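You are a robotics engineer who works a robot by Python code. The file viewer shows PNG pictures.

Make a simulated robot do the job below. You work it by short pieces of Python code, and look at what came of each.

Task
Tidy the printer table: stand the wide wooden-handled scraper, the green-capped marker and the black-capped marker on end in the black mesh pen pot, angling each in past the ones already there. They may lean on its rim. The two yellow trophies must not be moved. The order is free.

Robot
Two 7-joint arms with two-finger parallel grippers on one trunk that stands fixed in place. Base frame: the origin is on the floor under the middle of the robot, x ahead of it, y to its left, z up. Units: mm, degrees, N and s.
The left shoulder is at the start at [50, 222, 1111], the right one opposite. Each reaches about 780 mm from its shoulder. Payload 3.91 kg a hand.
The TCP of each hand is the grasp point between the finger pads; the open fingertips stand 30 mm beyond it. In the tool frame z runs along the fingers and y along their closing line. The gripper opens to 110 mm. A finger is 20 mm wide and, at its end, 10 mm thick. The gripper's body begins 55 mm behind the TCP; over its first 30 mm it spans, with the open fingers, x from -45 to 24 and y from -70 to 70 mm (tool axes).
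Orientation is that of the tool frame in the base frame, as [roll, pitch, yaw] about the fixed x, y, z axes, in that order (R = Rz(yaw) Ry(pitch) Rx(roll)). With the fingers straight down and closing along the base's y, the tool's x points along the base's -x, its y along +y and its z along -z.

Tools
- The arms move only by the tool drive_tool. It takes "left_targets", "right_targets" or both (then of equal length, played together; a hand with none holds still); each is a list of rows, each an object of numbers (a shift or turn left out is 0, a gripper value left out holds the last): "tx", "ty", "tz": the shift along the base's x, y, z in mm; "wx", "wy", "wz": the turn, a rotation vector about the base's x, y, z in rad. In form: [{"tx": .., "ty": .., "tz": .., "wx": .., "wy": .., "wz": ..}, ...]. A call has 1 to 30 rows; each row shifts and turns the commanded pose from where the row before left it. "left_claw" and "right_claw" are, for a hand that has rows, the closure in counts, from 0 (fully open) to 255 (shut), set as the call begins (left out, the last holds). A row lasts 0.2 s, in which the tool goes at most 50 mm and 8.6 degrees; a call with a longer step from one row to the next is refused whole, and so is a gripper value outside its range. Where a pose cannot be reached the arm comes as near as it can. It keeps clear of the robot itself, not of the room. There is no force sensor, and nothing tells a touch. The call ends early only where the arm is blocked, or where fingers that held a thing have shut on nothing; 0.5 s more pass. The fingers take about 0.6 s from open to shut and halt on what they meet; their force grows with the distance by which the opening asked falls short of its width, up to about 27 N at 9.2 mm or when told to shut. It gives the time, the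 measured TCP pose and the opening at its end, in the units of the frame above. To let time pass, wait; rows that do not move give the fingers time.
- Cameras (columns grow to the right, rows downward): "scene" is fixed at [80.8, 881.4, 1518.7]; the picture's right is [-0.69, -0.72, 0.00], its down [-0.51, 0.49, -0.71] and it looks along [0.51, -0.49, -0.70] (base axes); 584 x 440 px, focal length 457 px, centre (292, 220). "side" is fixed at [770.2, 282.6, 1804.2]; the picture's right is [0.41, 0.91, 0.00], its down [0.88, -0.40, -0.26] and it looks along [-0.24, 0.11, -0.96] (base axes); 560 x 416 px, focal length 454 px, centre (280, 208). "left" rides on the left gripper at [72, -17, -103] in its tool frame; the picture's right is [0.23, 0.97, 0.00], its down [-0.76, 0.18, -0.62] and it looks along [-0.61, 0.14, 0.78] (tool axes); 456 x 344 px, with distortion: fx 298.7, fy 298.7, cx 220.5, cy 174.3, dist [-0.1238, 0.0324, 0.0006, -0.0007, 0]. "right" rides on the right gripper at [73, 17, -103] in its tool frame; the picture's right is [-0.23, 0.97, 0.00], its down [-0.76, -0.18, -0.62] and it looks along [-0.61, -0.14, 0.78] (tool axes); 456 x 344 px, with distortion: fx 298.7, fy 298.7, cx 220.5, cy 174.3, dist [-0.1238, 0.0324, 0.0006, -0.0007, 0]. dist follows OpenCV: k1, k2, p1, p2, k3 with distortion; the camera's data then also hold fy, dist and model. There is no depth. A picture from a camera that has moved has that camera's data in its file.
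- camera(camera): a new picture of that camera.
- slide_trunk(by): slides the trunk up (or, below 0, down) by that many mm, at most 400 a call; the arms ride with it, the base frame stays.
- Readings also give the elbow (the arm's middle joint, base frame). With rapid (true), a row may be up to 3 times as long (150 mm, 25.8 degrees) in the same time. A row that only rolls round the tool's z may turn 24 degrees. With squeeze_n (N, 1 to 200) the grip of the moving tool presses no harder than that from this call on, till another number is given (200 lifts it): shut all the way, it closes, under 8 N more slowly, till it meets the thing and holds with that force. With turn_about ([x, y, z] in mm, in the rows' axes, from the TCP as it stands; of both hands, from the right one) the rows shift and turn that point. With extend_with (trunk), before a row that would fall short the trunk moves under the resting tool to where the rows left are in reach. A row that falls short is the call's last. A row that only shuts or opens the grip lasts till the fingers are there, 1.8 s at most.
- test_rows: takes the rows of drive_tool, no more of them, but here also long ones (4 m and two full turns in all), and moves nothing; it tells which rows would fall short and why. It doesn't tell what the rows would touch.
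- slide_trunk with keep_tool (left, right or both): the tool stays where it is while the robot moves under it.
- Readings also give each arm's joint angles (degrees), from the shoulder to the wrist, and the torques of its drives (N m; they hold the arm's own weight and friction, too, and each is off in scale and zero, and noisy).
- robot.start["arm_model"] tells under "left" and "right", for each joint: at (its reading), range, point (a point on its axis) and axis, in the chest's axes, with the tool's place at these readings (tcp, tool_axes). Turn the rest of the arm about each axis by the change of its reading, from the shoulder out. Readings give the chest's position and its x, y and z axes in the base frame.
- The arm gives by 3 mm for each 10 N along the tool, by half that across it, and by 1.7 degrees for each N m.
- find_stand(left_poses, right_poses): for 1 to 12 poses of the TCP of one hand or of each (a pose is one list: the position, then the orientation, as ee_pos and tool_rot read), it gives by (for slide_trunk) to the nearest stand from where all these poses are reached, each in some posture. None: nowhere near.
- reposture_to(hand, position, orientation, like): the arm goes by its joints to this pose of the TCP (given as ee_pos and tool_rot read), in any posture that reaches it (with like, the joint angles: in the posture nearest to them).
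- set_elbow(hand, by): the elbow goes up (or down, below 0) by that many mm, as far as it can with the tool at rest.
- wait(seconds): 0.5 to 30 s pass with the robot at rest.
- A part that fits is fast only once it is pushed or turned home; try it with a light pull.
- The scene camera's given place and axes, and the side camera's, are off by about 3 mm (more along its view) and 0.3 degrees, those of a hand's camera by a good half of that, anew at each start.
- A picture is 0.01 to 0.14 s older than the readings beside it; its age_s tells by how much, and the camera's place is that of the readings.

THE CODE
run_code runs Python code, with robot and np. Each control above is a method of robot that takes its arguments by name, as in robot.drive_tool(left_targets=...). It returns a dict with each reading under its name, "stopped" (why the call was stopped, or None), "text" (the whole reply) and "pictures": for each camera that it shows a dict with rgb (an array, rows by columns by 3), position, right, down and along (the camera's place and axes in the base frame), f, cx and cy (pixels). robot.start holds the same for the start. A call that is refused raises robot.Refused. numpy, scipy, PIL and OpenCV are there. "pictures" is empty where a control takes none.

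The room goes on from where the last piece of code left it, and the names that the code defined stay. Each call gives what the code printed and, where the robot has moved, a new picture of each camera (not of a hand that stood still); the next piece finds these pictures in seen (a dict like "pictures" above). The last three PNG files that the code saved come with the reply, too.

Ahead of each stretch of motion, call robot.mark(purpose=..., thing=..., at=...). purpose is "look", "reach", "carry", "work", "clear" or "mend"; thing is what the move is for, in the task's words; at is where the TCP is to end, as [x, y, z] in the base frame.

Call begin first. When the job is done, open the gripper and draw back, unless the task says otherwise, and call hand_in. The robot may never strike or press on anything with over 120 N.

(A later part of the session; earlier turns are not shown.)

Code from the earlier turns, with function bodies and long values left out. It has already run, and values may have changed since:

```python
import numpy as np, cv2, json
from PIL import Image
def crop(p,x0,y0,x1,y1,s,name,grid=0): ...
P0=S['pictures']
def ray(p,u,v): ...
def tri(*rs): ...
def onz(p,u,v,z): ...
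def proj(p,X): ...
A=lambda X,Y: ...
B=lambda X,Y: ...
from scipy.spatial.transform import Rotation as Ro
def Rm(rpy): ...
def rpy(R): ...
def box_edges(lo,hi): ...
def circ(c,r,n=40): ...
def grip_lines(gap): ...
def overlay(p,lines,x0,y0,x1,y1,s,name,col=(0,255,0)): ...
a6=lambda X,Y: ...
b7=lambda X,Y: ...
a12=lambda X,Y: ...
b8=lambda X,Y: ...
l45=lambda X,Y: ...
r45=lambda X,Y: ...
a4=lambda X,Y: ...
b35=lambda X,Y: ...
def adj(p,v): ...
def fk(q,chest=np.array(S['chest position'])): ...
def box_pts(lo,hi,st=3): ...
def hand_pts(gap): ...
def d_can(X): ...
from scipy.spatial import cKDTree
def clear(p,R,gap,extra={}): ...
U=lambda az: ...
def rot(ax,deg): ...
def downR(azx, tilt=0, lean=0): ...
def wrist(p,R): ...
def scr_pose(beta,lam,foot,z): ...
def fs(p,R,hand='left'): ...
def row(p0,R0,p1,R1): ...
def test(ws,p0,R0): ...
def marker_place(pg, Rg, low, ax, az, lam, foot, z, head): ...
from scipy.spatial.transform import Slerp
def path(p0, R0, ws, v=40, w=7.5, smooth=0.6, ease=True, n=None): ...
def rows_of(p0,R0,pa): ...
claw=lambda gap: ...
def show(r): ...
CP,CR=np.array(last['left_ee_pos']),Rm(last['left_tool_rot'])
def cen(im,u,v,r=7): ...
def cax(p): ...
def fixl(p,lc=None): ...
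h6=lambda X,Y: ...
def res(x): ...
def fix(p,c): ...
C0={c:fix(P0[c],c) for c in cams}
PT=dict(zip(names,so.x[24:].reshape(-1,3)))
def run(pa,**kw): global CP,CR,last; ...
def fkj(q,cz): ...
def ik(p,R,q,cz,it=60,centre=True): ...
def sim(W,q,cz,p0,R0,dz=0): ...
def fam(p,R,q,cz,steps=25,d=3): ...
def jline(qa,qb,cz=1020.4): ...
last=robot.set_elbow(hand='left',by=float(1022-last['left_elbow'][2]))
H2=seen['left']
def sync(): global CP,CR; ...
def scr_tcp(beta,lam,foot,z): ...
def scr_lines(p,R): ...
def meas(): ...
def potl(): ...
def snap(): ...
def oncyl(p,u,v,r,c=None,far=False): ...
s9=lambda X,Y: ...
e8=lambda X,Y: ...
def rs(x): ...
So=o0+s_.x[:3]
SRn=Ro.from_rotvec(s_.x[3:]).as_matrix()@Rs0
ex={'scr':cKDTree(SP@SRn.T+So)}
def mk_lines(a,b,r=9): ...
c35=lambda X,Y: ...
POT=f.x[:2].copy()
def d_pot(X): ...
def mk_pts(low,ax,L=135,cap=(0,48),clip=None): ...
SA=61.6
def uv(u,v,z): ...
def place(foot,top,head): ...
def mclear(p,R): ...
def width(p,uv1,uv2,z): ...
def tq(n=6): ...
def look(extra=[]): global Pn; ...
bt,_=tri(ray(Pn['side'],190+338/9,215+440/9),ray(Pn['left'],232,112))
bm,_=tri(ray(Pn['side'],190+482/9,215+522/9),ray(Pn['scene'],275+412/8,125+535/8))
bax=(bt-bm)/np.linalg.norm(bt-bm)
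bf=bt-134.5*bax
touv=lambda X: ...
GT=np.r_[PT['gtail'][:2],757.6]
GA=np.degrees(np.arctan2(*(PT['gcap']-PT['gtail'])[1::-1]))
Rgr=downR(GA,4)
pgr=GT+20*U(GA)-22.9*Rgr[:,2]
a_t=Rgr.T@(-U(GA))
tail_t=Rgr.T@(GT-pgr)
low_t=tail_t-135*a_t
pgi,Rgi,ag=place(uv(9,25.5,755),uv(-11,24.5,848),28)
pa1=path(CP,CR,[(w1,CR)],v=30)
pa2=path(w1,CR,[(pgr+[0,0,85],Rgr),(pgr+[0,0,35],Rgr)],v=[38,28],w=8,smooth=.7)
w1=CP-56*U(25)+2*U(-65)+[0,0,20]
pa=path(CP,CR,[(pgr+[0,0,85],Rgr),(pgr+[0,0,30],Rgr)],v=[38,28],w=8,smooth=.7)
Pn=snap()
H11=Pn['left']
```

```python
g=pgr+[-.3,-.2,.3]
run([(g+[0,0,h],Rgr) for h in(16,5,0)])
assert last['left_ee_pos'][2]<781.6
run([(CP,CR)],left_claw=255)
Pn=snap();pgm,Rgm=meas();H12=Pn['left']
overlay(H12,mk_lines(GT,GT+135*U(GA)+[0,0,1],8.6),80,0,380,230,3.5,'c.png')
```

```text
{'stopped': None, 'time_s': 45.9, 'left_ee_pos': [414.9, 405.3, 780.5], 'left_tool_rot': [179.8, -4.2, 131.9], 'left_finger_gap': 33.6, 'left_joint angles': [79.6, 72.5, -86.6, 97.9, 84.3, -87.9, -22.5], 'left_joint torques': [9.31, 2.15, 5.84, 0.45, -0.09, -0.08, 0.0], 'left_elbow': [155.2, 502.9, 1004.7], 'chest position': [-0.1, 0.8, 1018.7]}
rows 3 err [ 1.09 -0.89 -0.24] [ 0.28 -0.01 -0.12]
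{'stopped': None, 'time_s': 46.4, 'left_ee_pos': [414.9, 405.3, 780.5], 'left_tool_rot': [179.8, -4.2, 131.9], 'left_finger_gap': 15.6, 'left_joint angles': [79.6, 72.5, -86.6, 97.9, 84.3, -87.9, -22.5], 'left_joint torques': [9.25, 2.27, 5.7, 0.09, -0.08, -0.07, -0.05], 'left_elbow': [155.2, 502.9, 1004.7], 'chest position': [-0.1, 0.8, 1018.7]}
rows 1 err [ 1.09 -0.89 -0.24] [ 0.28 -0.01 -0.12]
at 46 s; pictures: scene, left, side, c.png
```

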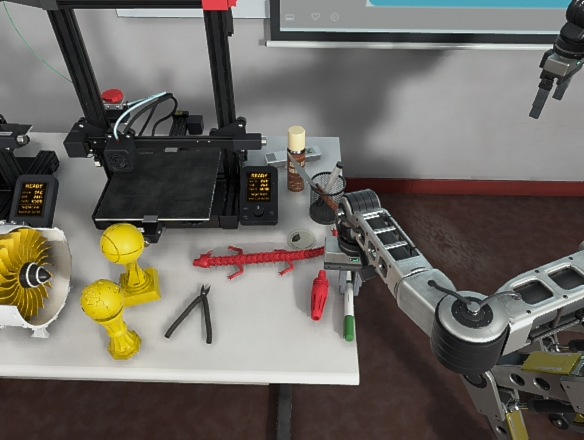

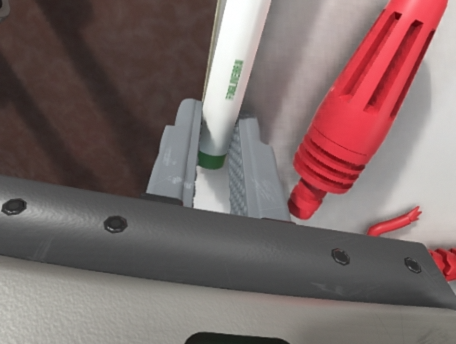

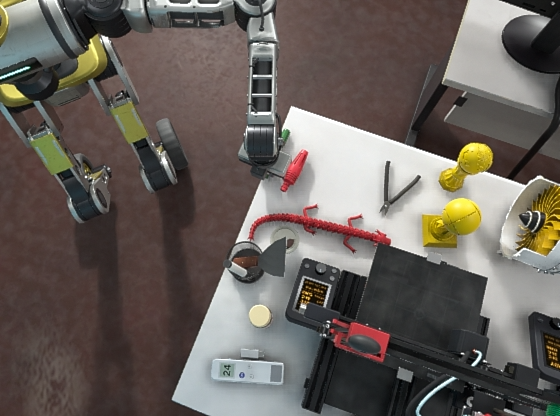

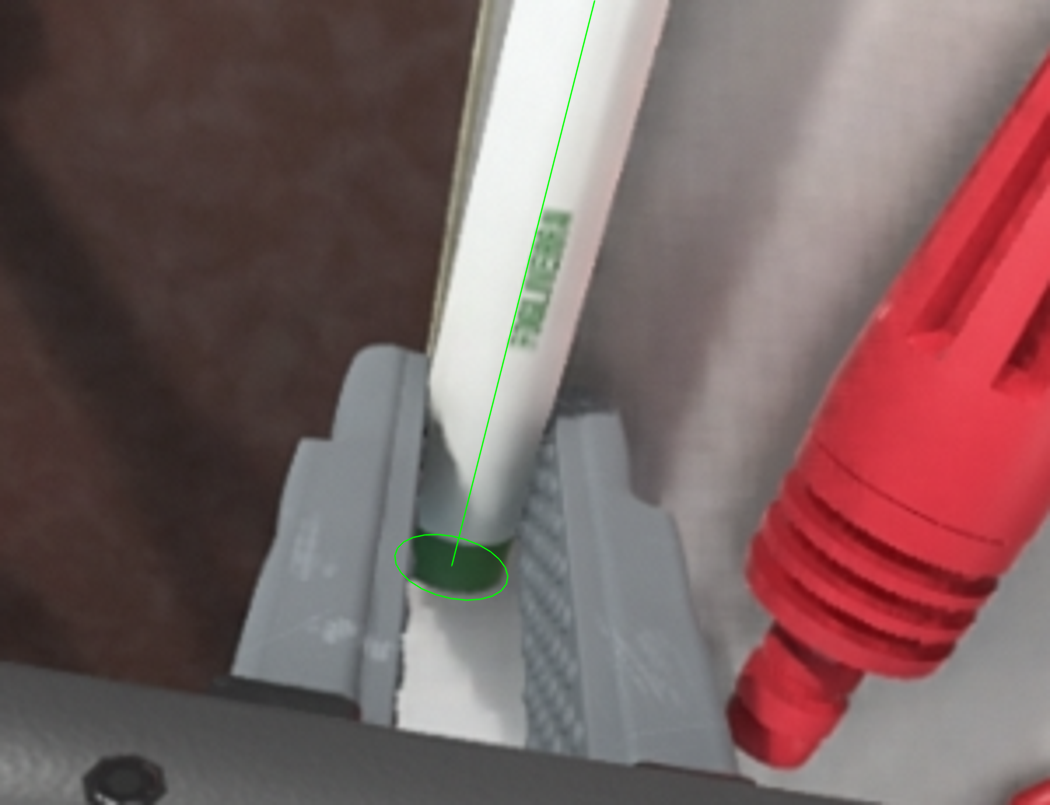

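```python
tail_t=Rgm.T@(GT+0.8*U(GA)-pgm);tail_t[1]=0;low_t=tail_t-135*a_t;print(tail_t)
MP=mk_pts(low_t,a_t,clip=[0,1,0])
pgi,Rgi,ag=place(uv(8,24,756),uv(-11,24.2,848),25);print(mclear(pgi,Rgi),clear(pgi,Rgi,30,ex))
robot.mark(purpose='carry',thing='green-capped marker',at=[float(x) for x in pgi])
c0=CP.copy()
run([(c0+h*.2*U(GA-90)+[0,0,h],CR) for h in(3,10,18)])
Pn=snap();H13=Pn['left']
a=np.concatenate([cv2.resize(h['rgb'][0:200,165:285],None,fx=4.5,fy=4.5,interpolation=cv2.INTER_CUBIC) for h in(H12,H13)],1)
Image.fromarray(a).save('a.png')
ppre=pgi+114*ag+5*U(SA)-2*U(SA+90)
Rmid=Slerp([0,1],Ro.from_matrix([CR,Rgi]))(.82).as_matrix()
pa=path(CP,CR,[(CP+[12,4,40],CR),(ppre+[-12,35,8],Rmid),(ppre,Rgi)],v=[24,32,22],w=7.5,smooth=.7)
for p,R in pa:
    c=clear(p,R,16,ex);print(p.round(0),(R@low_t+p).round(0),{k:min(v[k] for v in c.values()) for k in('pot','tab','scr','blk')},{k:float(v) for k,v in mclear(p,R).items()})
print(test(pa+[(pgi,Rgi),(pgi-70*U(25)+[0,0,40],Rgi)],CP,CR))
```

```text
[-17.9    0.    21.65]
{'pot': np.float64(1.7), 'can': np.float64(111.0), 'tab': np.float64(5.0), 'scr': np.float64(1.3), 'blk': np.float64(26.3)} {'body': {'pot': 61.0, 'can': 184.6, 'tab': 79.5, 'scr': 97.2, 'blk': 81.6}, 'cam': {'pot': 96.0, 'can': 224.9, 'tab': 8.7, 'scr': 105.7, 'blk': 137.8}, 'wrist': {'pot': 106.7, 'can': 234.7, 'tab': 48.2, 'scr': 130.1, 'blk': 128.7}, 'fing': {'pot': 8.0, 'can': 110.6, 'tab': 97.9, 'scr': 35.6, 'blk': 8.9}}
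{'stopped': None, 'time_s': 47.5, 'left_ee_pos': [417.1, 408.3, 797.8], 'left_tool_rot': [179.8, -4.2, 131.9], 'left_finger_gap': 15.6, 'left_joint angles': [81.2, 72.6, -85.2, 97.5, 85.2, -90.6, -23.2], 'left_joint torques': [9.41, 1.6, 5.75, 0.18, -0.1, -0.12, -0.02], 'left_elbow': [156.7, 500.7, 1003.0], 'chest position': [-0.1, 0.8, 1018.7]}
rows 3 err [ 0.62 -0.3  -0.94] [ 0.28 -0.01 -0.12]
[420. 410. 810.] [340. 498. 787.] {'pot': 141.4, 'tab': 30.4, 'scr': 142.7, 'blk': 195.6} {'pot': 173.7, 'can': 304.0, 'tab': 29.0, 'scr': 200.9, 'blk': 228.4}
[427. 410. 831.] [347. 497. 806.] {'pot': 141.7, 'tab': 51.3, 'scr': 137.6, 'blk': 193.5} {'pot': 167.9, 'can': 297.0, 'tab': 48.0, 'scr': 188.0, 'blk': 222.6}
[435. 404. 847.] [355. 488. 816.] {'pot': 142.9, 'tab': 67.0, 'scr': 134.7, 'blk': 189.0} {'pot': 156.5, 'can': 286.0, 'tab': 57.0, 'scr': 171.8, 'blk': 212.1}
[444. 394. 860.] [363. 473. 818.] {'pot': 145.1, 'tab': 77.8, 'scr': 131.6, 'blk': 184.0} {'pot': 141.1, 'can': 271.0, 'tab': 59.0, 'scr': 154.5, 'blk': 196.6}
[453. 383. 872.] [373. 457. 819.] {'pot': 133.5, 'tab': 88.4, 'scr': 129.8, 'blk': 179.6} {'pot': 125.1, 'can': 256.0, 'tab': 61.0, 'scr': 137.5, 'blk': 180.6}
[461. 372. 883.] [385. 441. 820.] {'pot': 117.5, 'tab': 99.5, 'scr': 125.3, 'blk': 171.0} {'pot': 110.0, 'can': 242.0, 'tab': 63.0, 'scr': 121.4, 'blk': 164.9}
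[470. 361. 895.] [398. 425. 823.] {'pot': 102.5, 'tab': 111.2, 'scr': 110.2, 'blk': 154.0} {'pot': 97.9, 'can': 227.0, 'tab': 65.0, 'scr': 106.8, 'blk': 149.8}
[479. 351. 907.] [413. 410. 825.] {'pot': 90.8, 'tab': 123.4, 'scr': 97.2, 'blk': 137.5} {'pot': 89.9, 'can': 213.0, 'tab': 68.0, 'scr': 94.8, 'blk': 135.4}
[488. 340. 919.] [429. 394. 829.] {'pot': 83.7, 'tab': 136.2, 'scr': 86.8, 'blk': 122.2} {'pot': 87.2, 'can': 200.0, 'tab': 72.0, 'scr': 86.0, 'blk': 123.1}
[496. 329. 931.] [446. 378. 833.] {'pot': 82.5, 'tab': 149.5, 'scr': 80.1, 'blk': 109.7} {'pot': 88.5, 'can': 187.0, 'tab': 78.0, 'scr': 81.4, 'blk': 113.9}
[505. 318. 943.] [464. 363. 839.] {'pot': 82.1, 'tab': 163.3, 'scr': 78.0, 'blk': 100.8} {'pot': 85.9, 'can': 176.0, 'tab': 84.0, 'scr': 81.6, 'blk': 108.6}
[514. 307. 955.] [483. 349. 846.] {'pot': 86.0, 'tab': 173.1, 'scr': 79.7, 'blk': 96.6} {'pot': 78.4, 'can': 167.0, 'tab': 92.0, 'scr': 81.6, 'blk': 106.0}
[523. 297. 967.] [502. 335. 854.] {'pot': 95.1, 'tab': 168.4, 'scr': 81.4, 'blk': 92.4} {'pot': 65.5, 'can': 161.0, 'tab': 101.0, 'scr': 77.6, 'blk': 99.6}
[531. 286. 978.] [522. 321. 863.] {'pot': 107.5, 'tab': 164.1, 'scr': 86.3, 'blk': 91.9} {'pot': 48.8, 'can': 157.0, 'tab': 111.0, 'scr': 68.3, 'blk': 88.2}
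[539. 274. 985.] [541. 307. 869.] {'pot': 117.2, 'tab': 156.3, 'scr': 93.0, 'blk': 92.7} {'pot': 30.1, 'can': 148.0, 'tab': 117.0, 'scr': 57.3, 'blk': 72.0}
[544. 262. 984.] [558. 293. 869.] {'pot': 120.6, 'tab': 142.5, 'scr': 99.4, 'blk': 90.8} {'pot': 18.6, 'can': 138.0, 'tab': 118.0, 'scr': 46.0, 'blk': 53.7}
[548. 249. 982.] [575. 279. 868.] {'pot': 121.4, 'tab': 127.4, 'scr': 106.0, 'blk': 89.3} {'pot': 17.5, 'can': 124.0, 'tab': 117.0, 'scr': 36.4, 'blk': 34.7}
[550. 243. 980.] [583. 273. 868.] {'pot': 115.9, 'tab': 120.4, 'scr': 109.3, 'blk': 89.1} {'pot': 18.5, 'can': 115.0, 'tab': 117.0, 'scr': 34.9, 'blk': 25.4}
every row is in reach
at 47 s; pictures: scene, left, side, a.png
```

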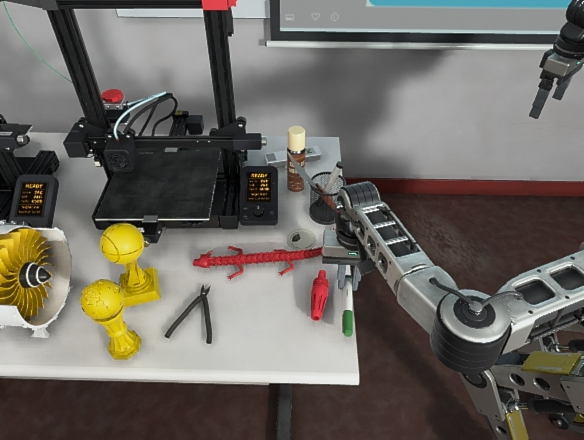

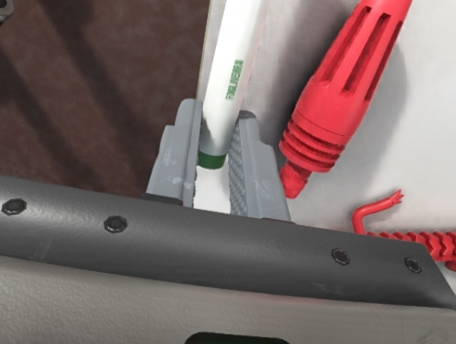

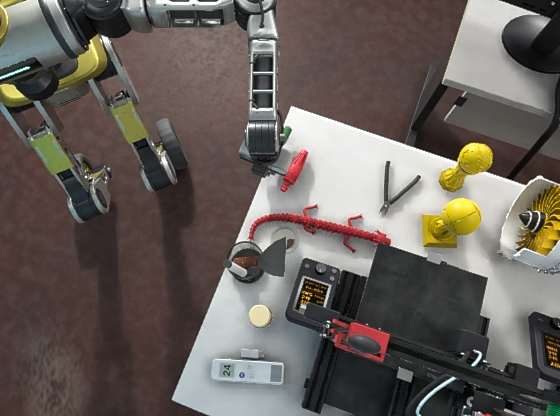

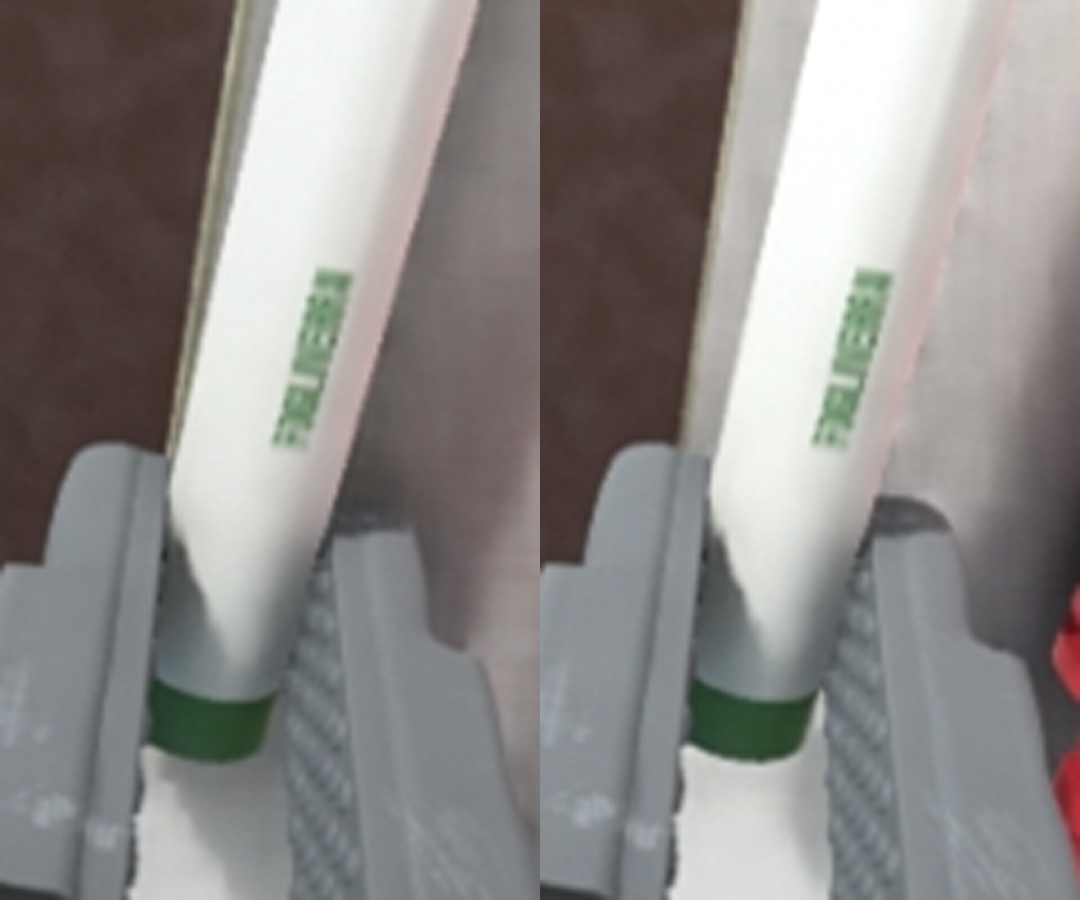

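```python
run(pa)
hl=[np.array([[0,14,z],[100,10,z],[100,-10,z],[0,-14,z],[0,14,z]])@SRn.T+So for z in(6.5,)]
look(hl)
```

```text
{'stopped': None, 'time_s': 51.5, 'left_ee_pos': [551.4, 243.4, 980.6], 'left_tool_rot': [52.3, 81.2, 77.2], 'left_finger_gap': 15.6, 'left_joint angles': [74.6, 47.1, -83.7, 117.2, -17.0, -93.9, 82.4], 'left_joint torques': [11.58, 1.89, 5.97, 1.16, -1.01, 0.11, 0.0], 'left_elbow': [258.9, 426.4, 963.7], 'chest position': [-0.0, 0.8, 1018.9]}
rows 18 err [1.13 0.65 0.46] [0.02 0.02 0.23]
foot uvz -8.868473866545399 21.78771956257069 868.1062465955894 {'pot': np.float64(19.2), 'can': np.float64(114.0), 'tab': np.float64(117.0), 'scr': np.float64(34.3), 'blk': np.float64(25.5)}
at 52 s; pictures: scene, left, side, a.png, b.png, c.png
```

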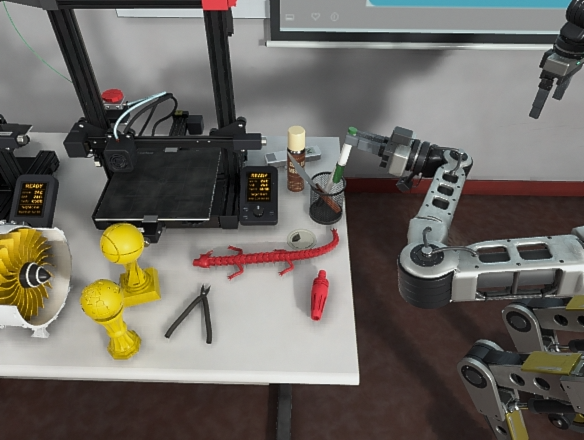

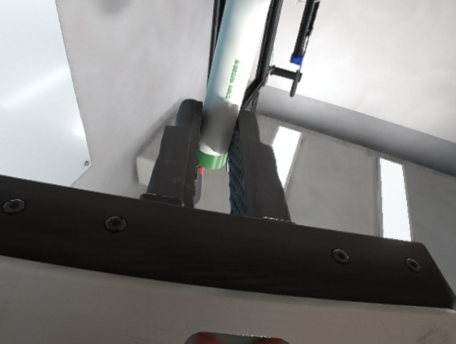

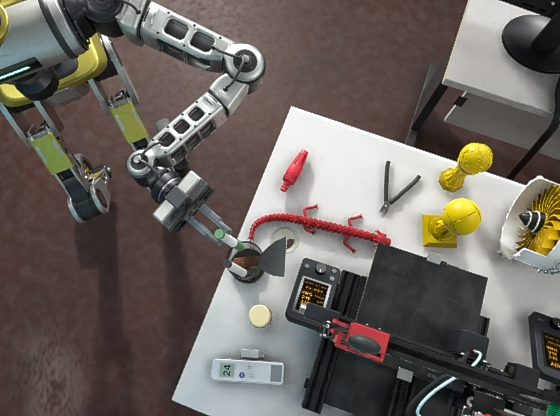

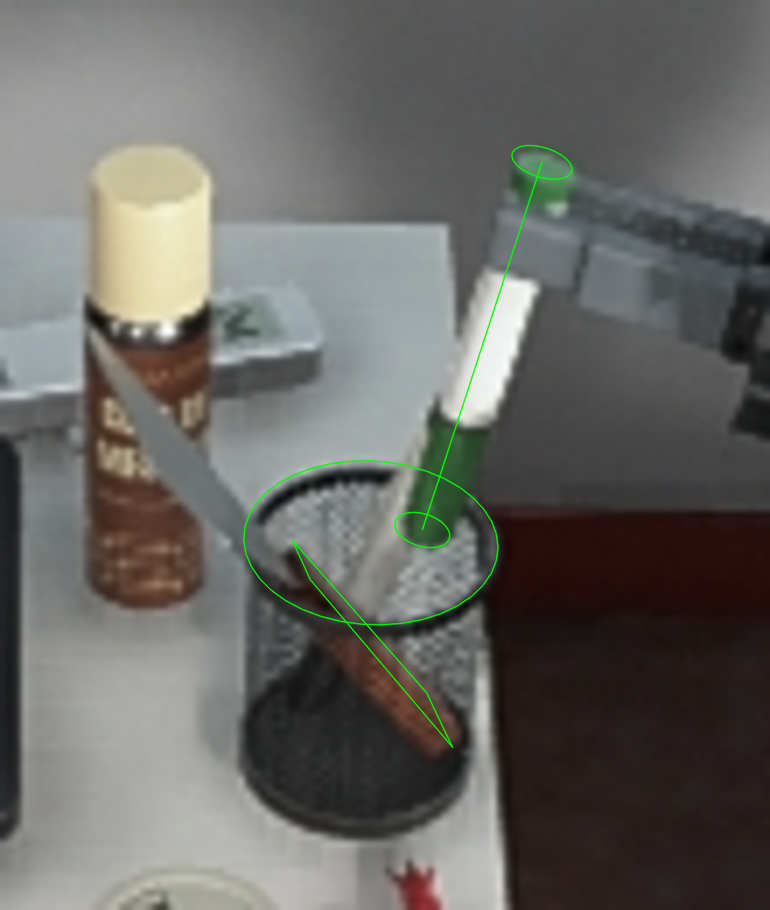

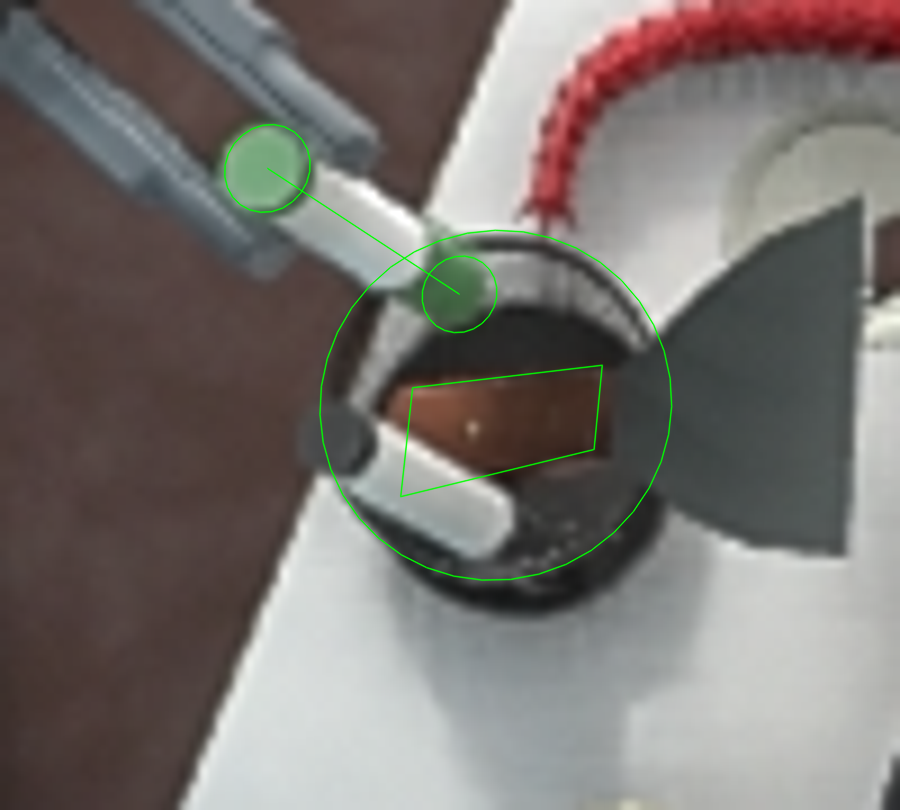

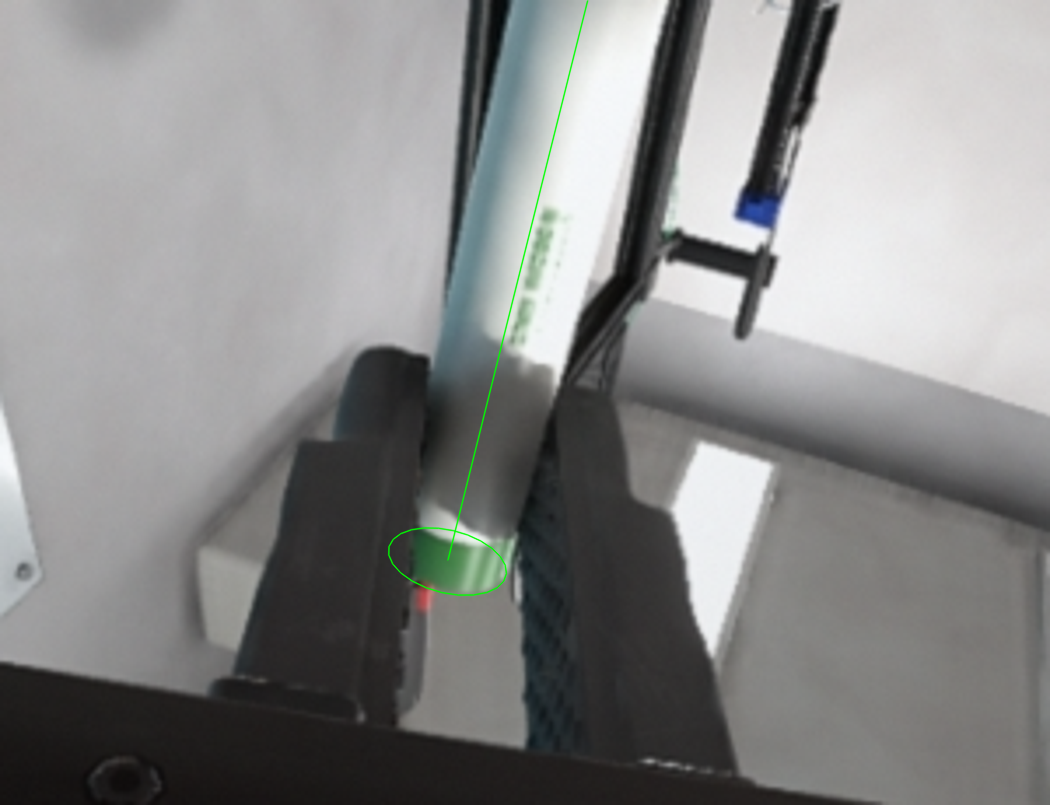

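```python
p,R=meas();low_t=low_t+R.T@(-2.5*U(SA)+.6*U(SA+90)+[0,0,1.]);MP=mk_pts(low_t,(tail_t-low_t)/np.linalg.norm(tail_t-low_t),clip=[0,1,0])
tgt=pgi+1.0*U(SA)-0.2*U(SA+90)+[0,0,-1.]
pa=[(tgt+s*ag+k*U(SA)+j*U(SA+90),Rgi) for s,k,j in[(102,5,-2),(84,4,-1),(66,2,0),(49,0.5,0),(33,0,0),(19,0,0),(7,0,0),(0,0,0)]]
print([(float(mclear(p,R)['pot']),float(mclear(p,R)['scr'])) for p,R in pa])
run(pa)
look(hl)
print(clear(*meas(),30,ex)['fing'])
```

```text
[(8.0, 27.4), (4.1, 16.6), (2.6, 7.5), (2.2, 2.1), (3.0, 1.7), (3.1, 1.4), (2.4, 1.3), (1.9, 1.4)]
{'stopped': None, 'time_s': 53.7, 'left_ee_pos': [558.2, 260.1, 868.5], 'left_tool_rot': [51.0, 81.2, 75.6], 'left_finger_gap': 15.6, 'left_joint angles': [64.5, 46.4, -91.7, 107.5, -29.0, -89.7, 96.8], 'left_joint torques': [10.3, 3.27, 4.75, 1.58, -0.66, -0.2, -0.06], 'left_elbow': [247.0, 423.6, 925.6], 'chest position': [-0.2, 0.7, 1018.5]}
rows 8 err [ 0.24 -0.15  1.01] [-0.02 -0.17 -0.09]
foot uvz 6.5803420047675285 23.758123537959918 757.0865518035195 {'pot': np.float64(2.5), 'can': np.float64(111.0), 'tab': np.float64(6.0), 'scr': np.float64(0.8), 'blk': np.float64(26.2)}
{'pot': 7.9, 'can': 109.7, 'tab': 97.8, 'scr': 34.7, 'blk': 8.8}
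at 54 s; pictures: scene, left, side, a.png, b.png, c.png
```

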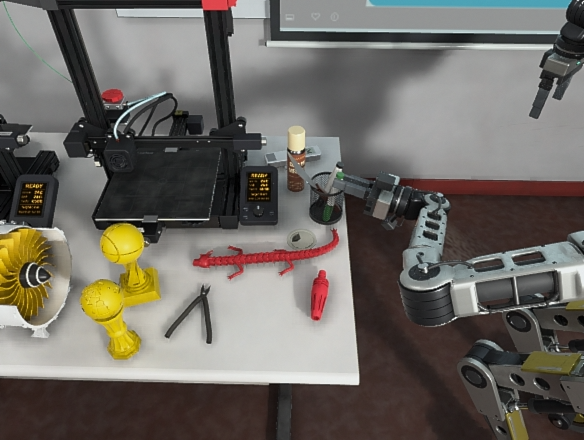

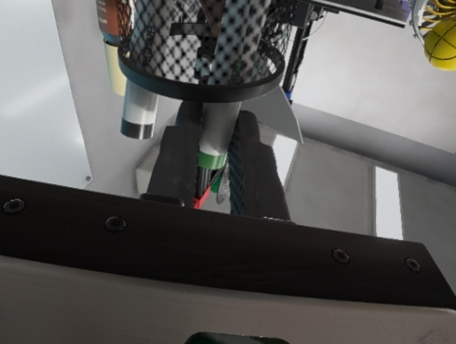

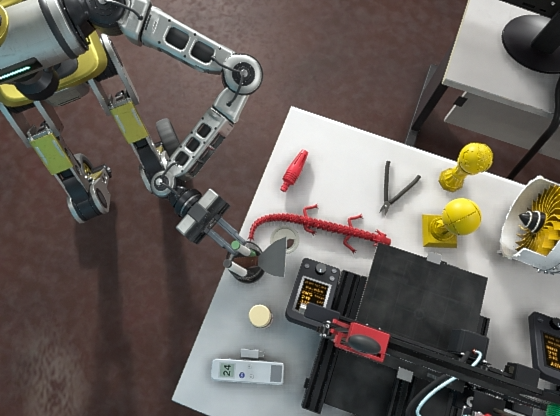

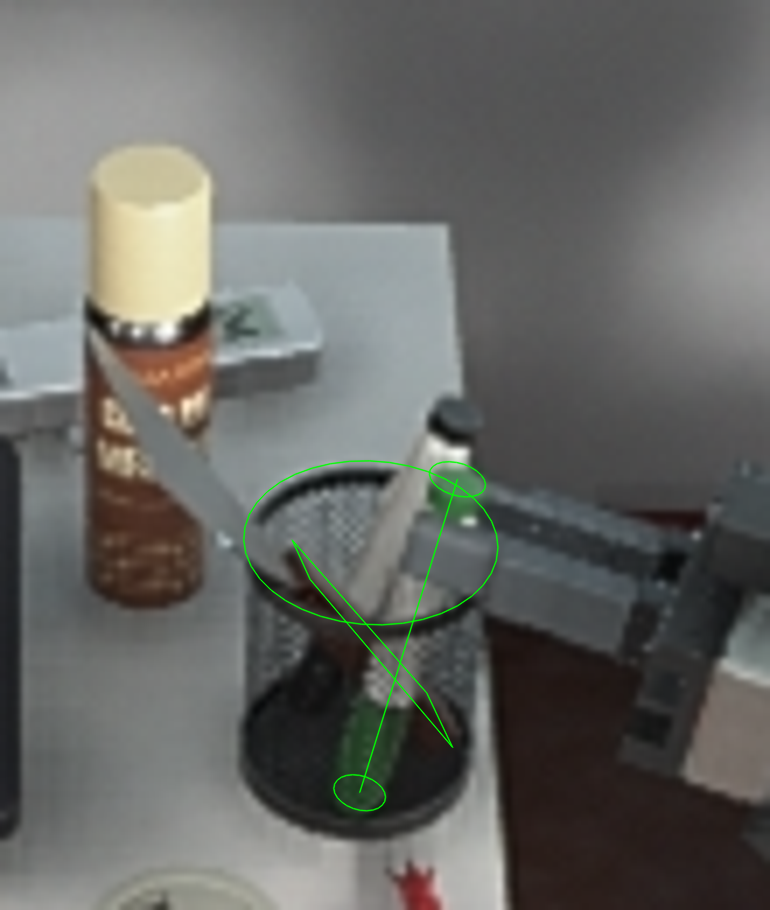

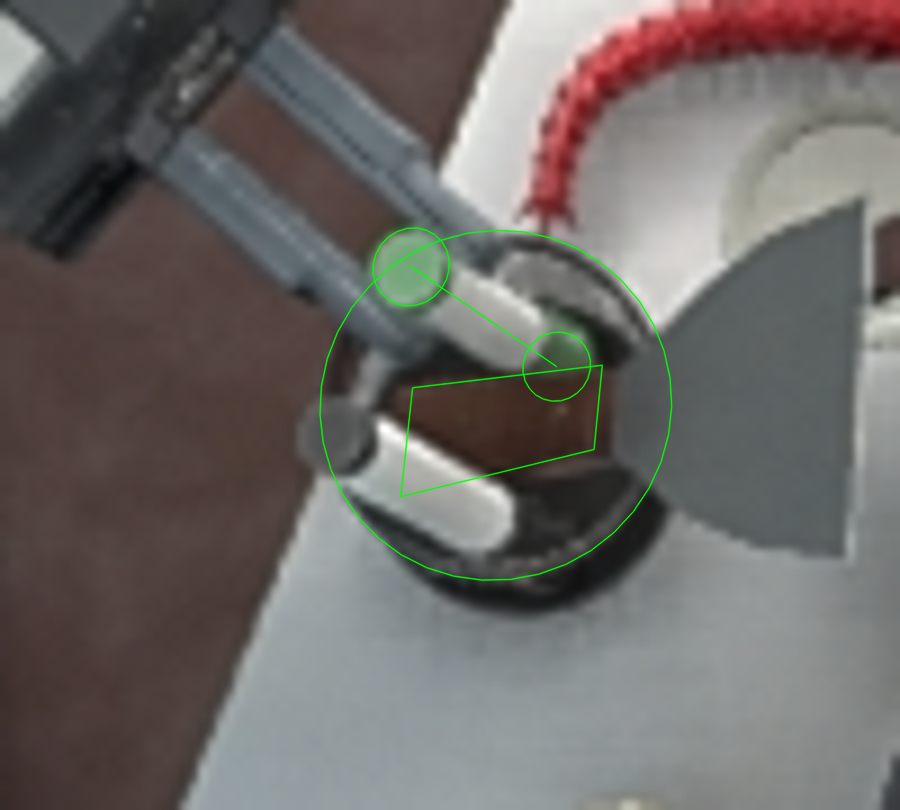

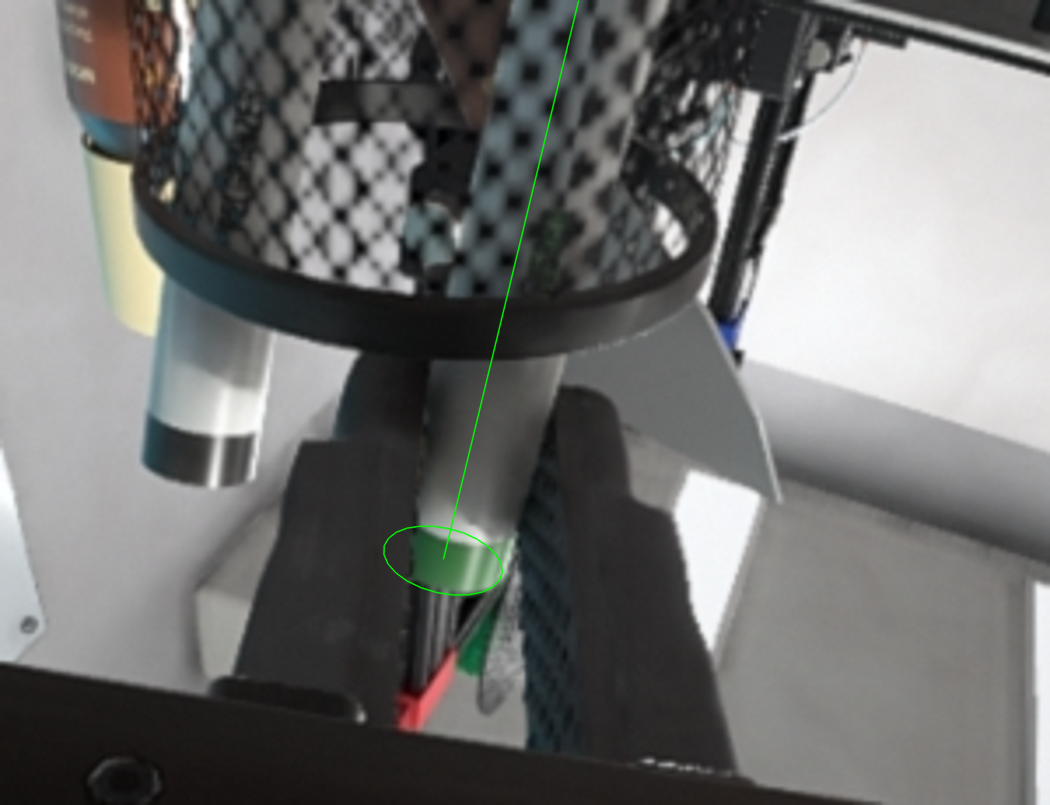

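```python
run([(CP-2.5*ag,CR)])
robot.mark(purpose='clear',thing='green-capped marker',at=[float(x) for x in CP-90*U(25)+[0,0,40]])
run([(CP,CR)],left_claw=claw(32))
Pn=snap()
crop(Pn['scene'],275,125,385,235,8,'a.png');crop(Pn['side'],190,215,290,305,9,'b.png')
```

```text
{'stopped': None, 'time_s': 54.2, 'left_ee_pos': [558.3, 260.0, 868.3], 'left_tool_rot': [51.0, 81.1, 75.7], 'left_finger_gap': 15.6, 'left_joint angles': [64.4, 46.3, -91.6, 107.2, -29.1, -89.7, 96.7], 'left_joint torques': [8.6, 2.67, 3.84, 0.64, 0.12, -0.04, -0.07], 'left_elbow': [247.0, 423.6, 925.6], 'chest position': [0.1, -0.4, 1020.4]}
rows 1 err [ 0.09 -0.69  3.25] [ 0.07 -0.2   0.01]
{'stopped': None, 'time_s': 54.8, 'left_ee_pos': [559.7, 260.0, 865.9], 'left_tool_rot': [53.0, 81.4, 77.8], 'left_finger_gap': 31.5, 'left_joint angles': [64.2, 46.3, -91.7, 107.1, -28.9, -89.6, 96.9], 'left_joint torques': [11.44, 1.91, 5.41, 2.0, -1.03, -0.3, -0.09], 'left_elbow': [250.0, 423.1, 923.1], 'chest position': [0.6, -0.2, 1020.2]}
rows 1 err [ 1.49 -0.69  0.85] [-0.15  0.17  0.14]
at 55 s; pictures: scene, left, side, a.png, b.png
```

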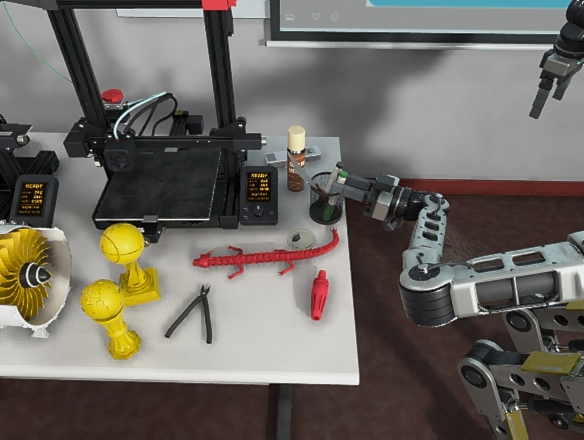

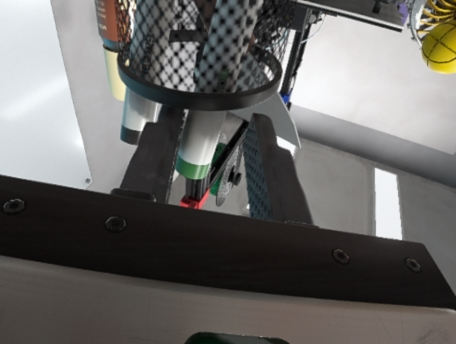

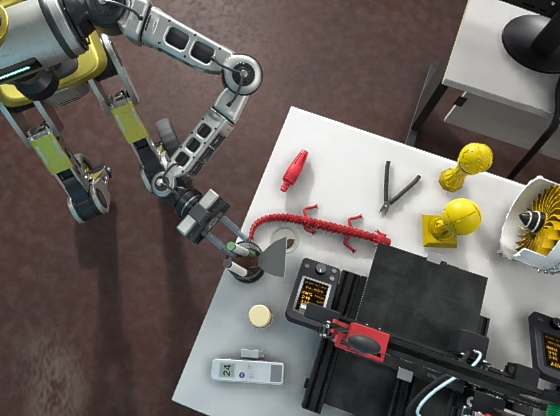

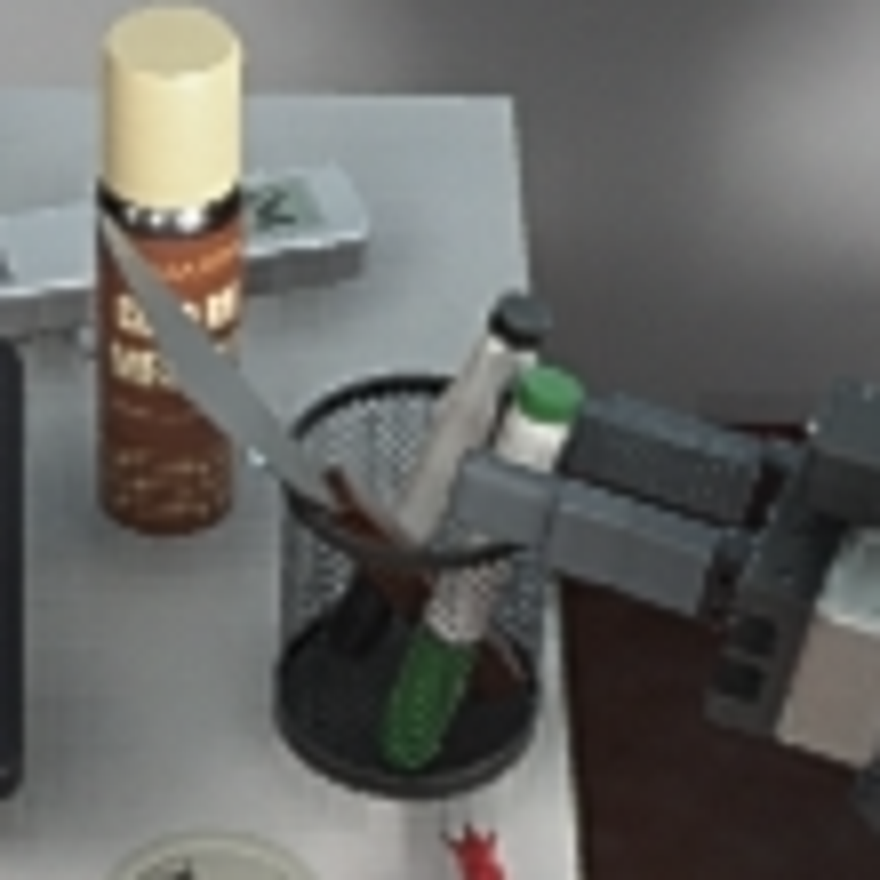

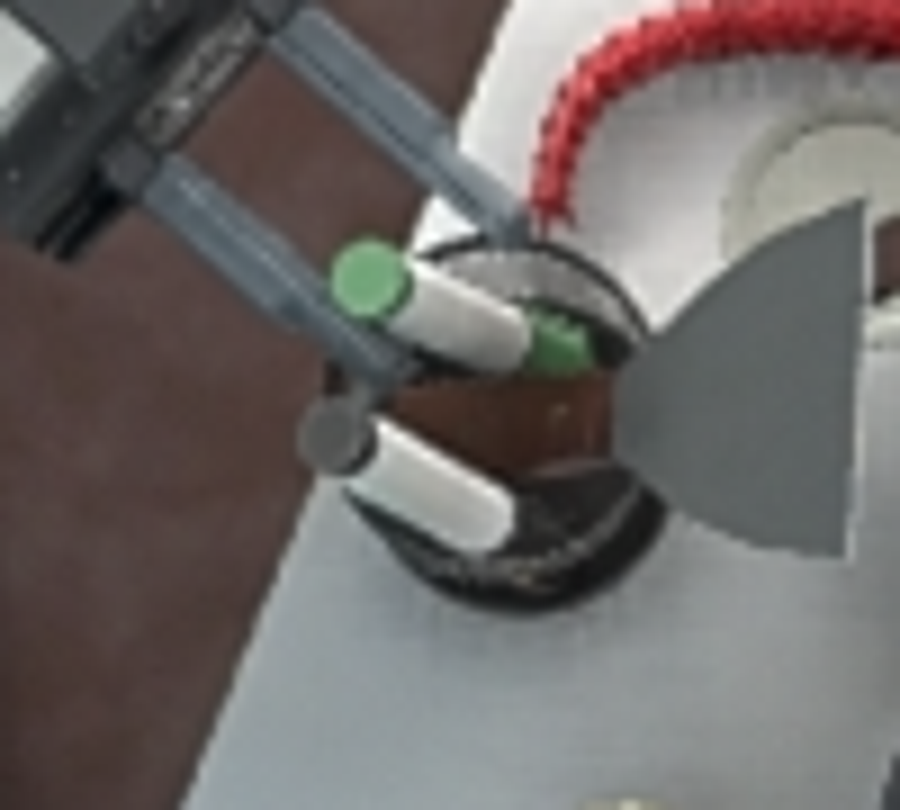

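```python
c0=CP.copy();fin=c0-95*U(25)+[0,0,70]
robot.mark(purpose='clear',thing='green-capped marker',at=[float(x) for x in fin])
run([(c0-d*U(25)+1.0*U(-65)+[0,0,d*.35],CR) for d in(8,28,52)],left_claw=claw(35))
run(path(CP,CR,[(fin,CR)],v=35),left_claw=0)
last=robot.wait(seconds=1.5)
Pn=snap()
crop(Pn['scene'],275,125,385,235,8,'a.png');crop(Pn['side'],190,215,290,305,9,'b.png')
a=np.concatenate([P0['side']['rgb'][95:416,165:560],Pn['side']['rgb'][95:416,165:560]],1)
Image.fromarray(a).resize((a.shape[1]*3//2,a.shape[0]*3//2),Image.BICUBIC).save('c.png')
```

```text
{'stopped': None, 'time_s': 55.8, 'left_ee_pos': [511.9, 236.7, 883.6], 'left_tool_rot': [53.7, 81.4, 78.5], 'left_finger_gap': 34.6, 'left_joint angles': [62.9, 47.0, -90.9, 118.6, -30.2, -98.9, 91.3], 'left_joint torques': [10.33, 1.7, 5.39, 1.81, -1.08, -0.13, -0.02], 'left_elbow': [242.5, 427.7, 920.0], 'chest position': [0.8, 0.2, 1019.8]}
rows 3 err [ 0.4  -1.11  0.35] [-0.13  0.27  0.15]
{'stopped': None, 'time_s': 56.8, 'left_ee_pos': [472.4, 219.2, 934.4], 'left_tool_rot': [53.8, 81.5, 78.4], 'left_finger_gap': 109.9, 'left_joint angles': [66.8, 47.0, -89.0, 130.5, -27.1, -108.1, 83.4], 'left_joint torques': [10.36, 1.46, 4.93, 1.59, -1.07, -0.02, -0.04], 'left_elbow': [251.3, 426.3, 933.2], 'chest position': [-0.0, 0.6, 1020.5]}
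rows 3 err [ 0.29 -1.34 -0.65] [-0.22  0.31 -0.05]
at 58 s; pictures: scene, left, side, a.png, b.png, c.png
```

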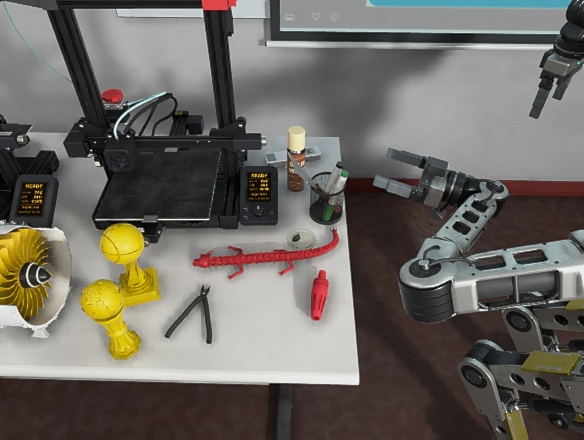

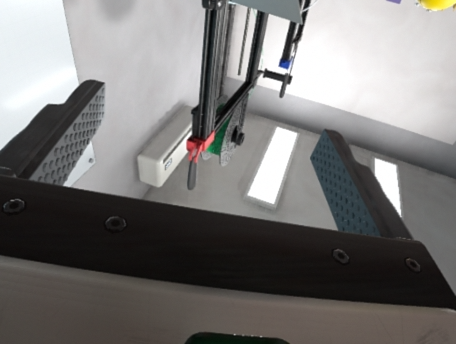

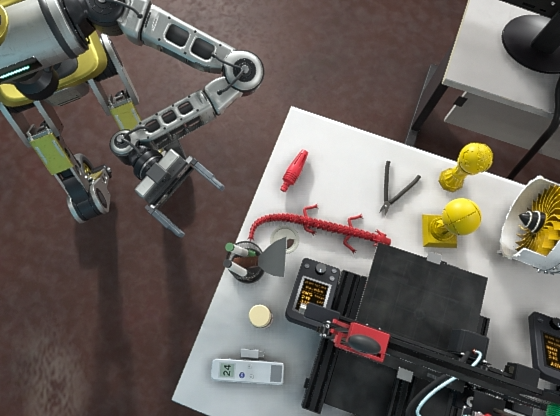

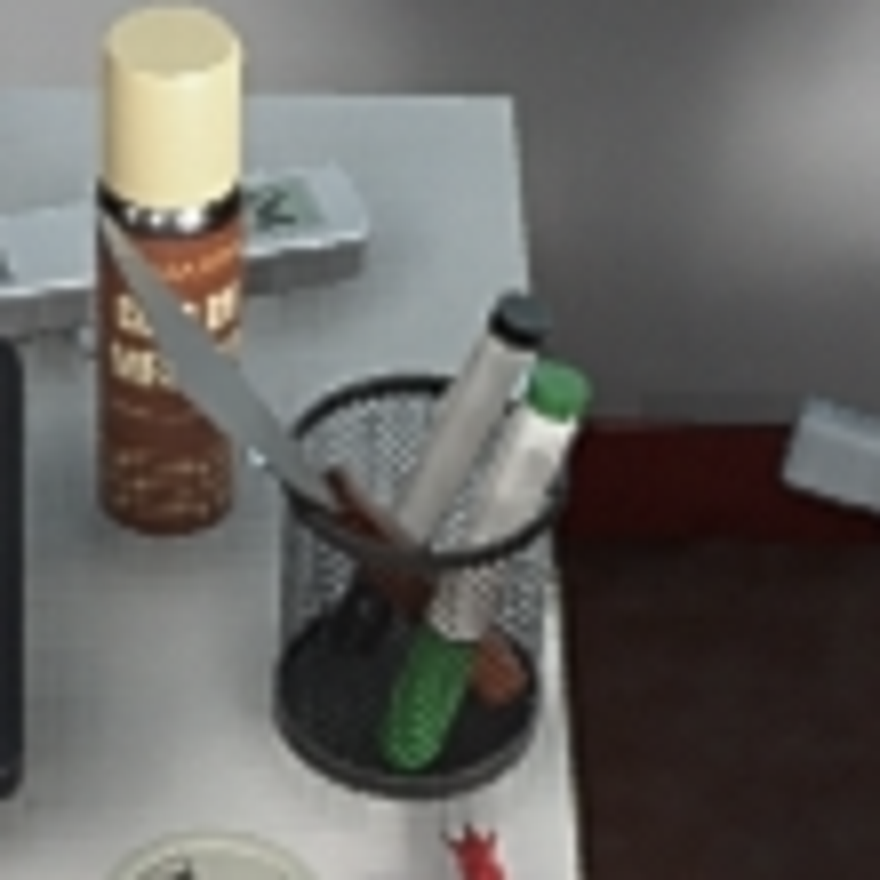

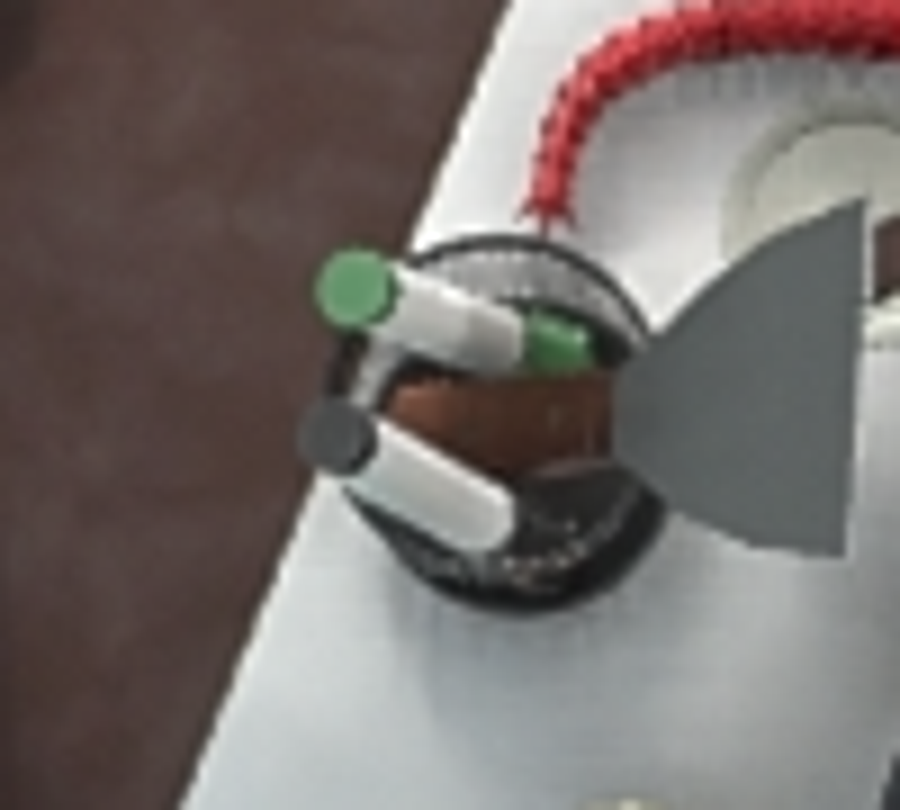

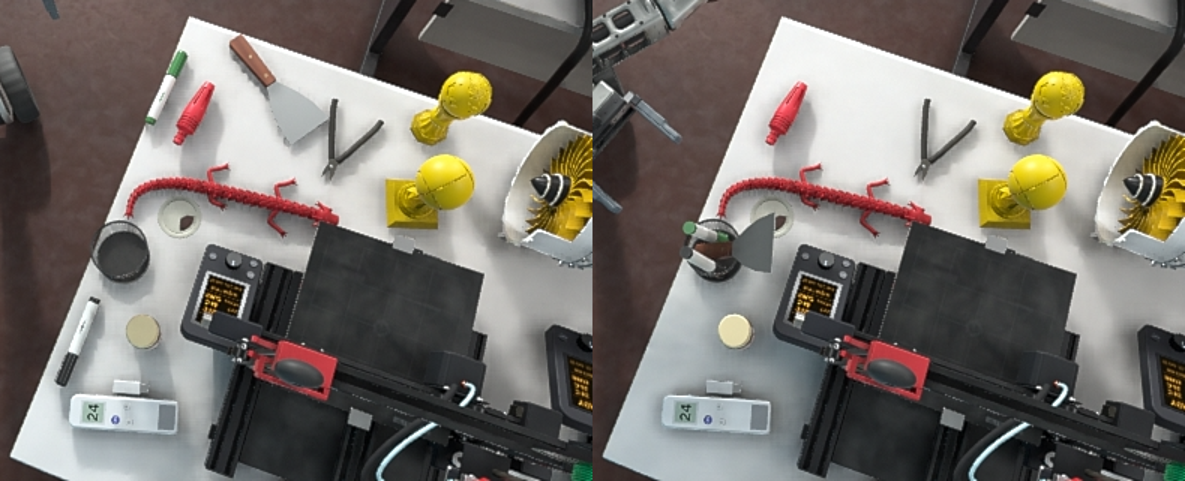

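```python
for n,(s1,e1,s2,e2) in dict(green=((354,288),(558,381),(495,338),(453,628)),black=((338,438),(521,311),(482,520),(412,535))).items():
    T=lambda s,e:tri(ray(Pn['side'],190+s[0]/9,215+s[1]/9),ray(Pn['scene'],275+e[0]/8,125+e[1]/8))[0]
    t,m=T(s1,e1),T(s2,e2);a=(t-m)/np.linalg.norm(t-m)
    print(n,'top',touv(t),'foot',touv(t-134.5*a),'lean',np.degrees(np.arccos(a[2])).round(0))
```

```text
green top [-31.16  18.7  883.7 ] foot [  9.16  24.84 755.53] lean 18.0
black top [-32.   -15.29 882.3 ] foot [  8.16 -25.11 754.31] lean 18.0
at 58 s; pictures: none, as the robot has not moved
```

Request:
hand_in()

```text
Handed in.
```

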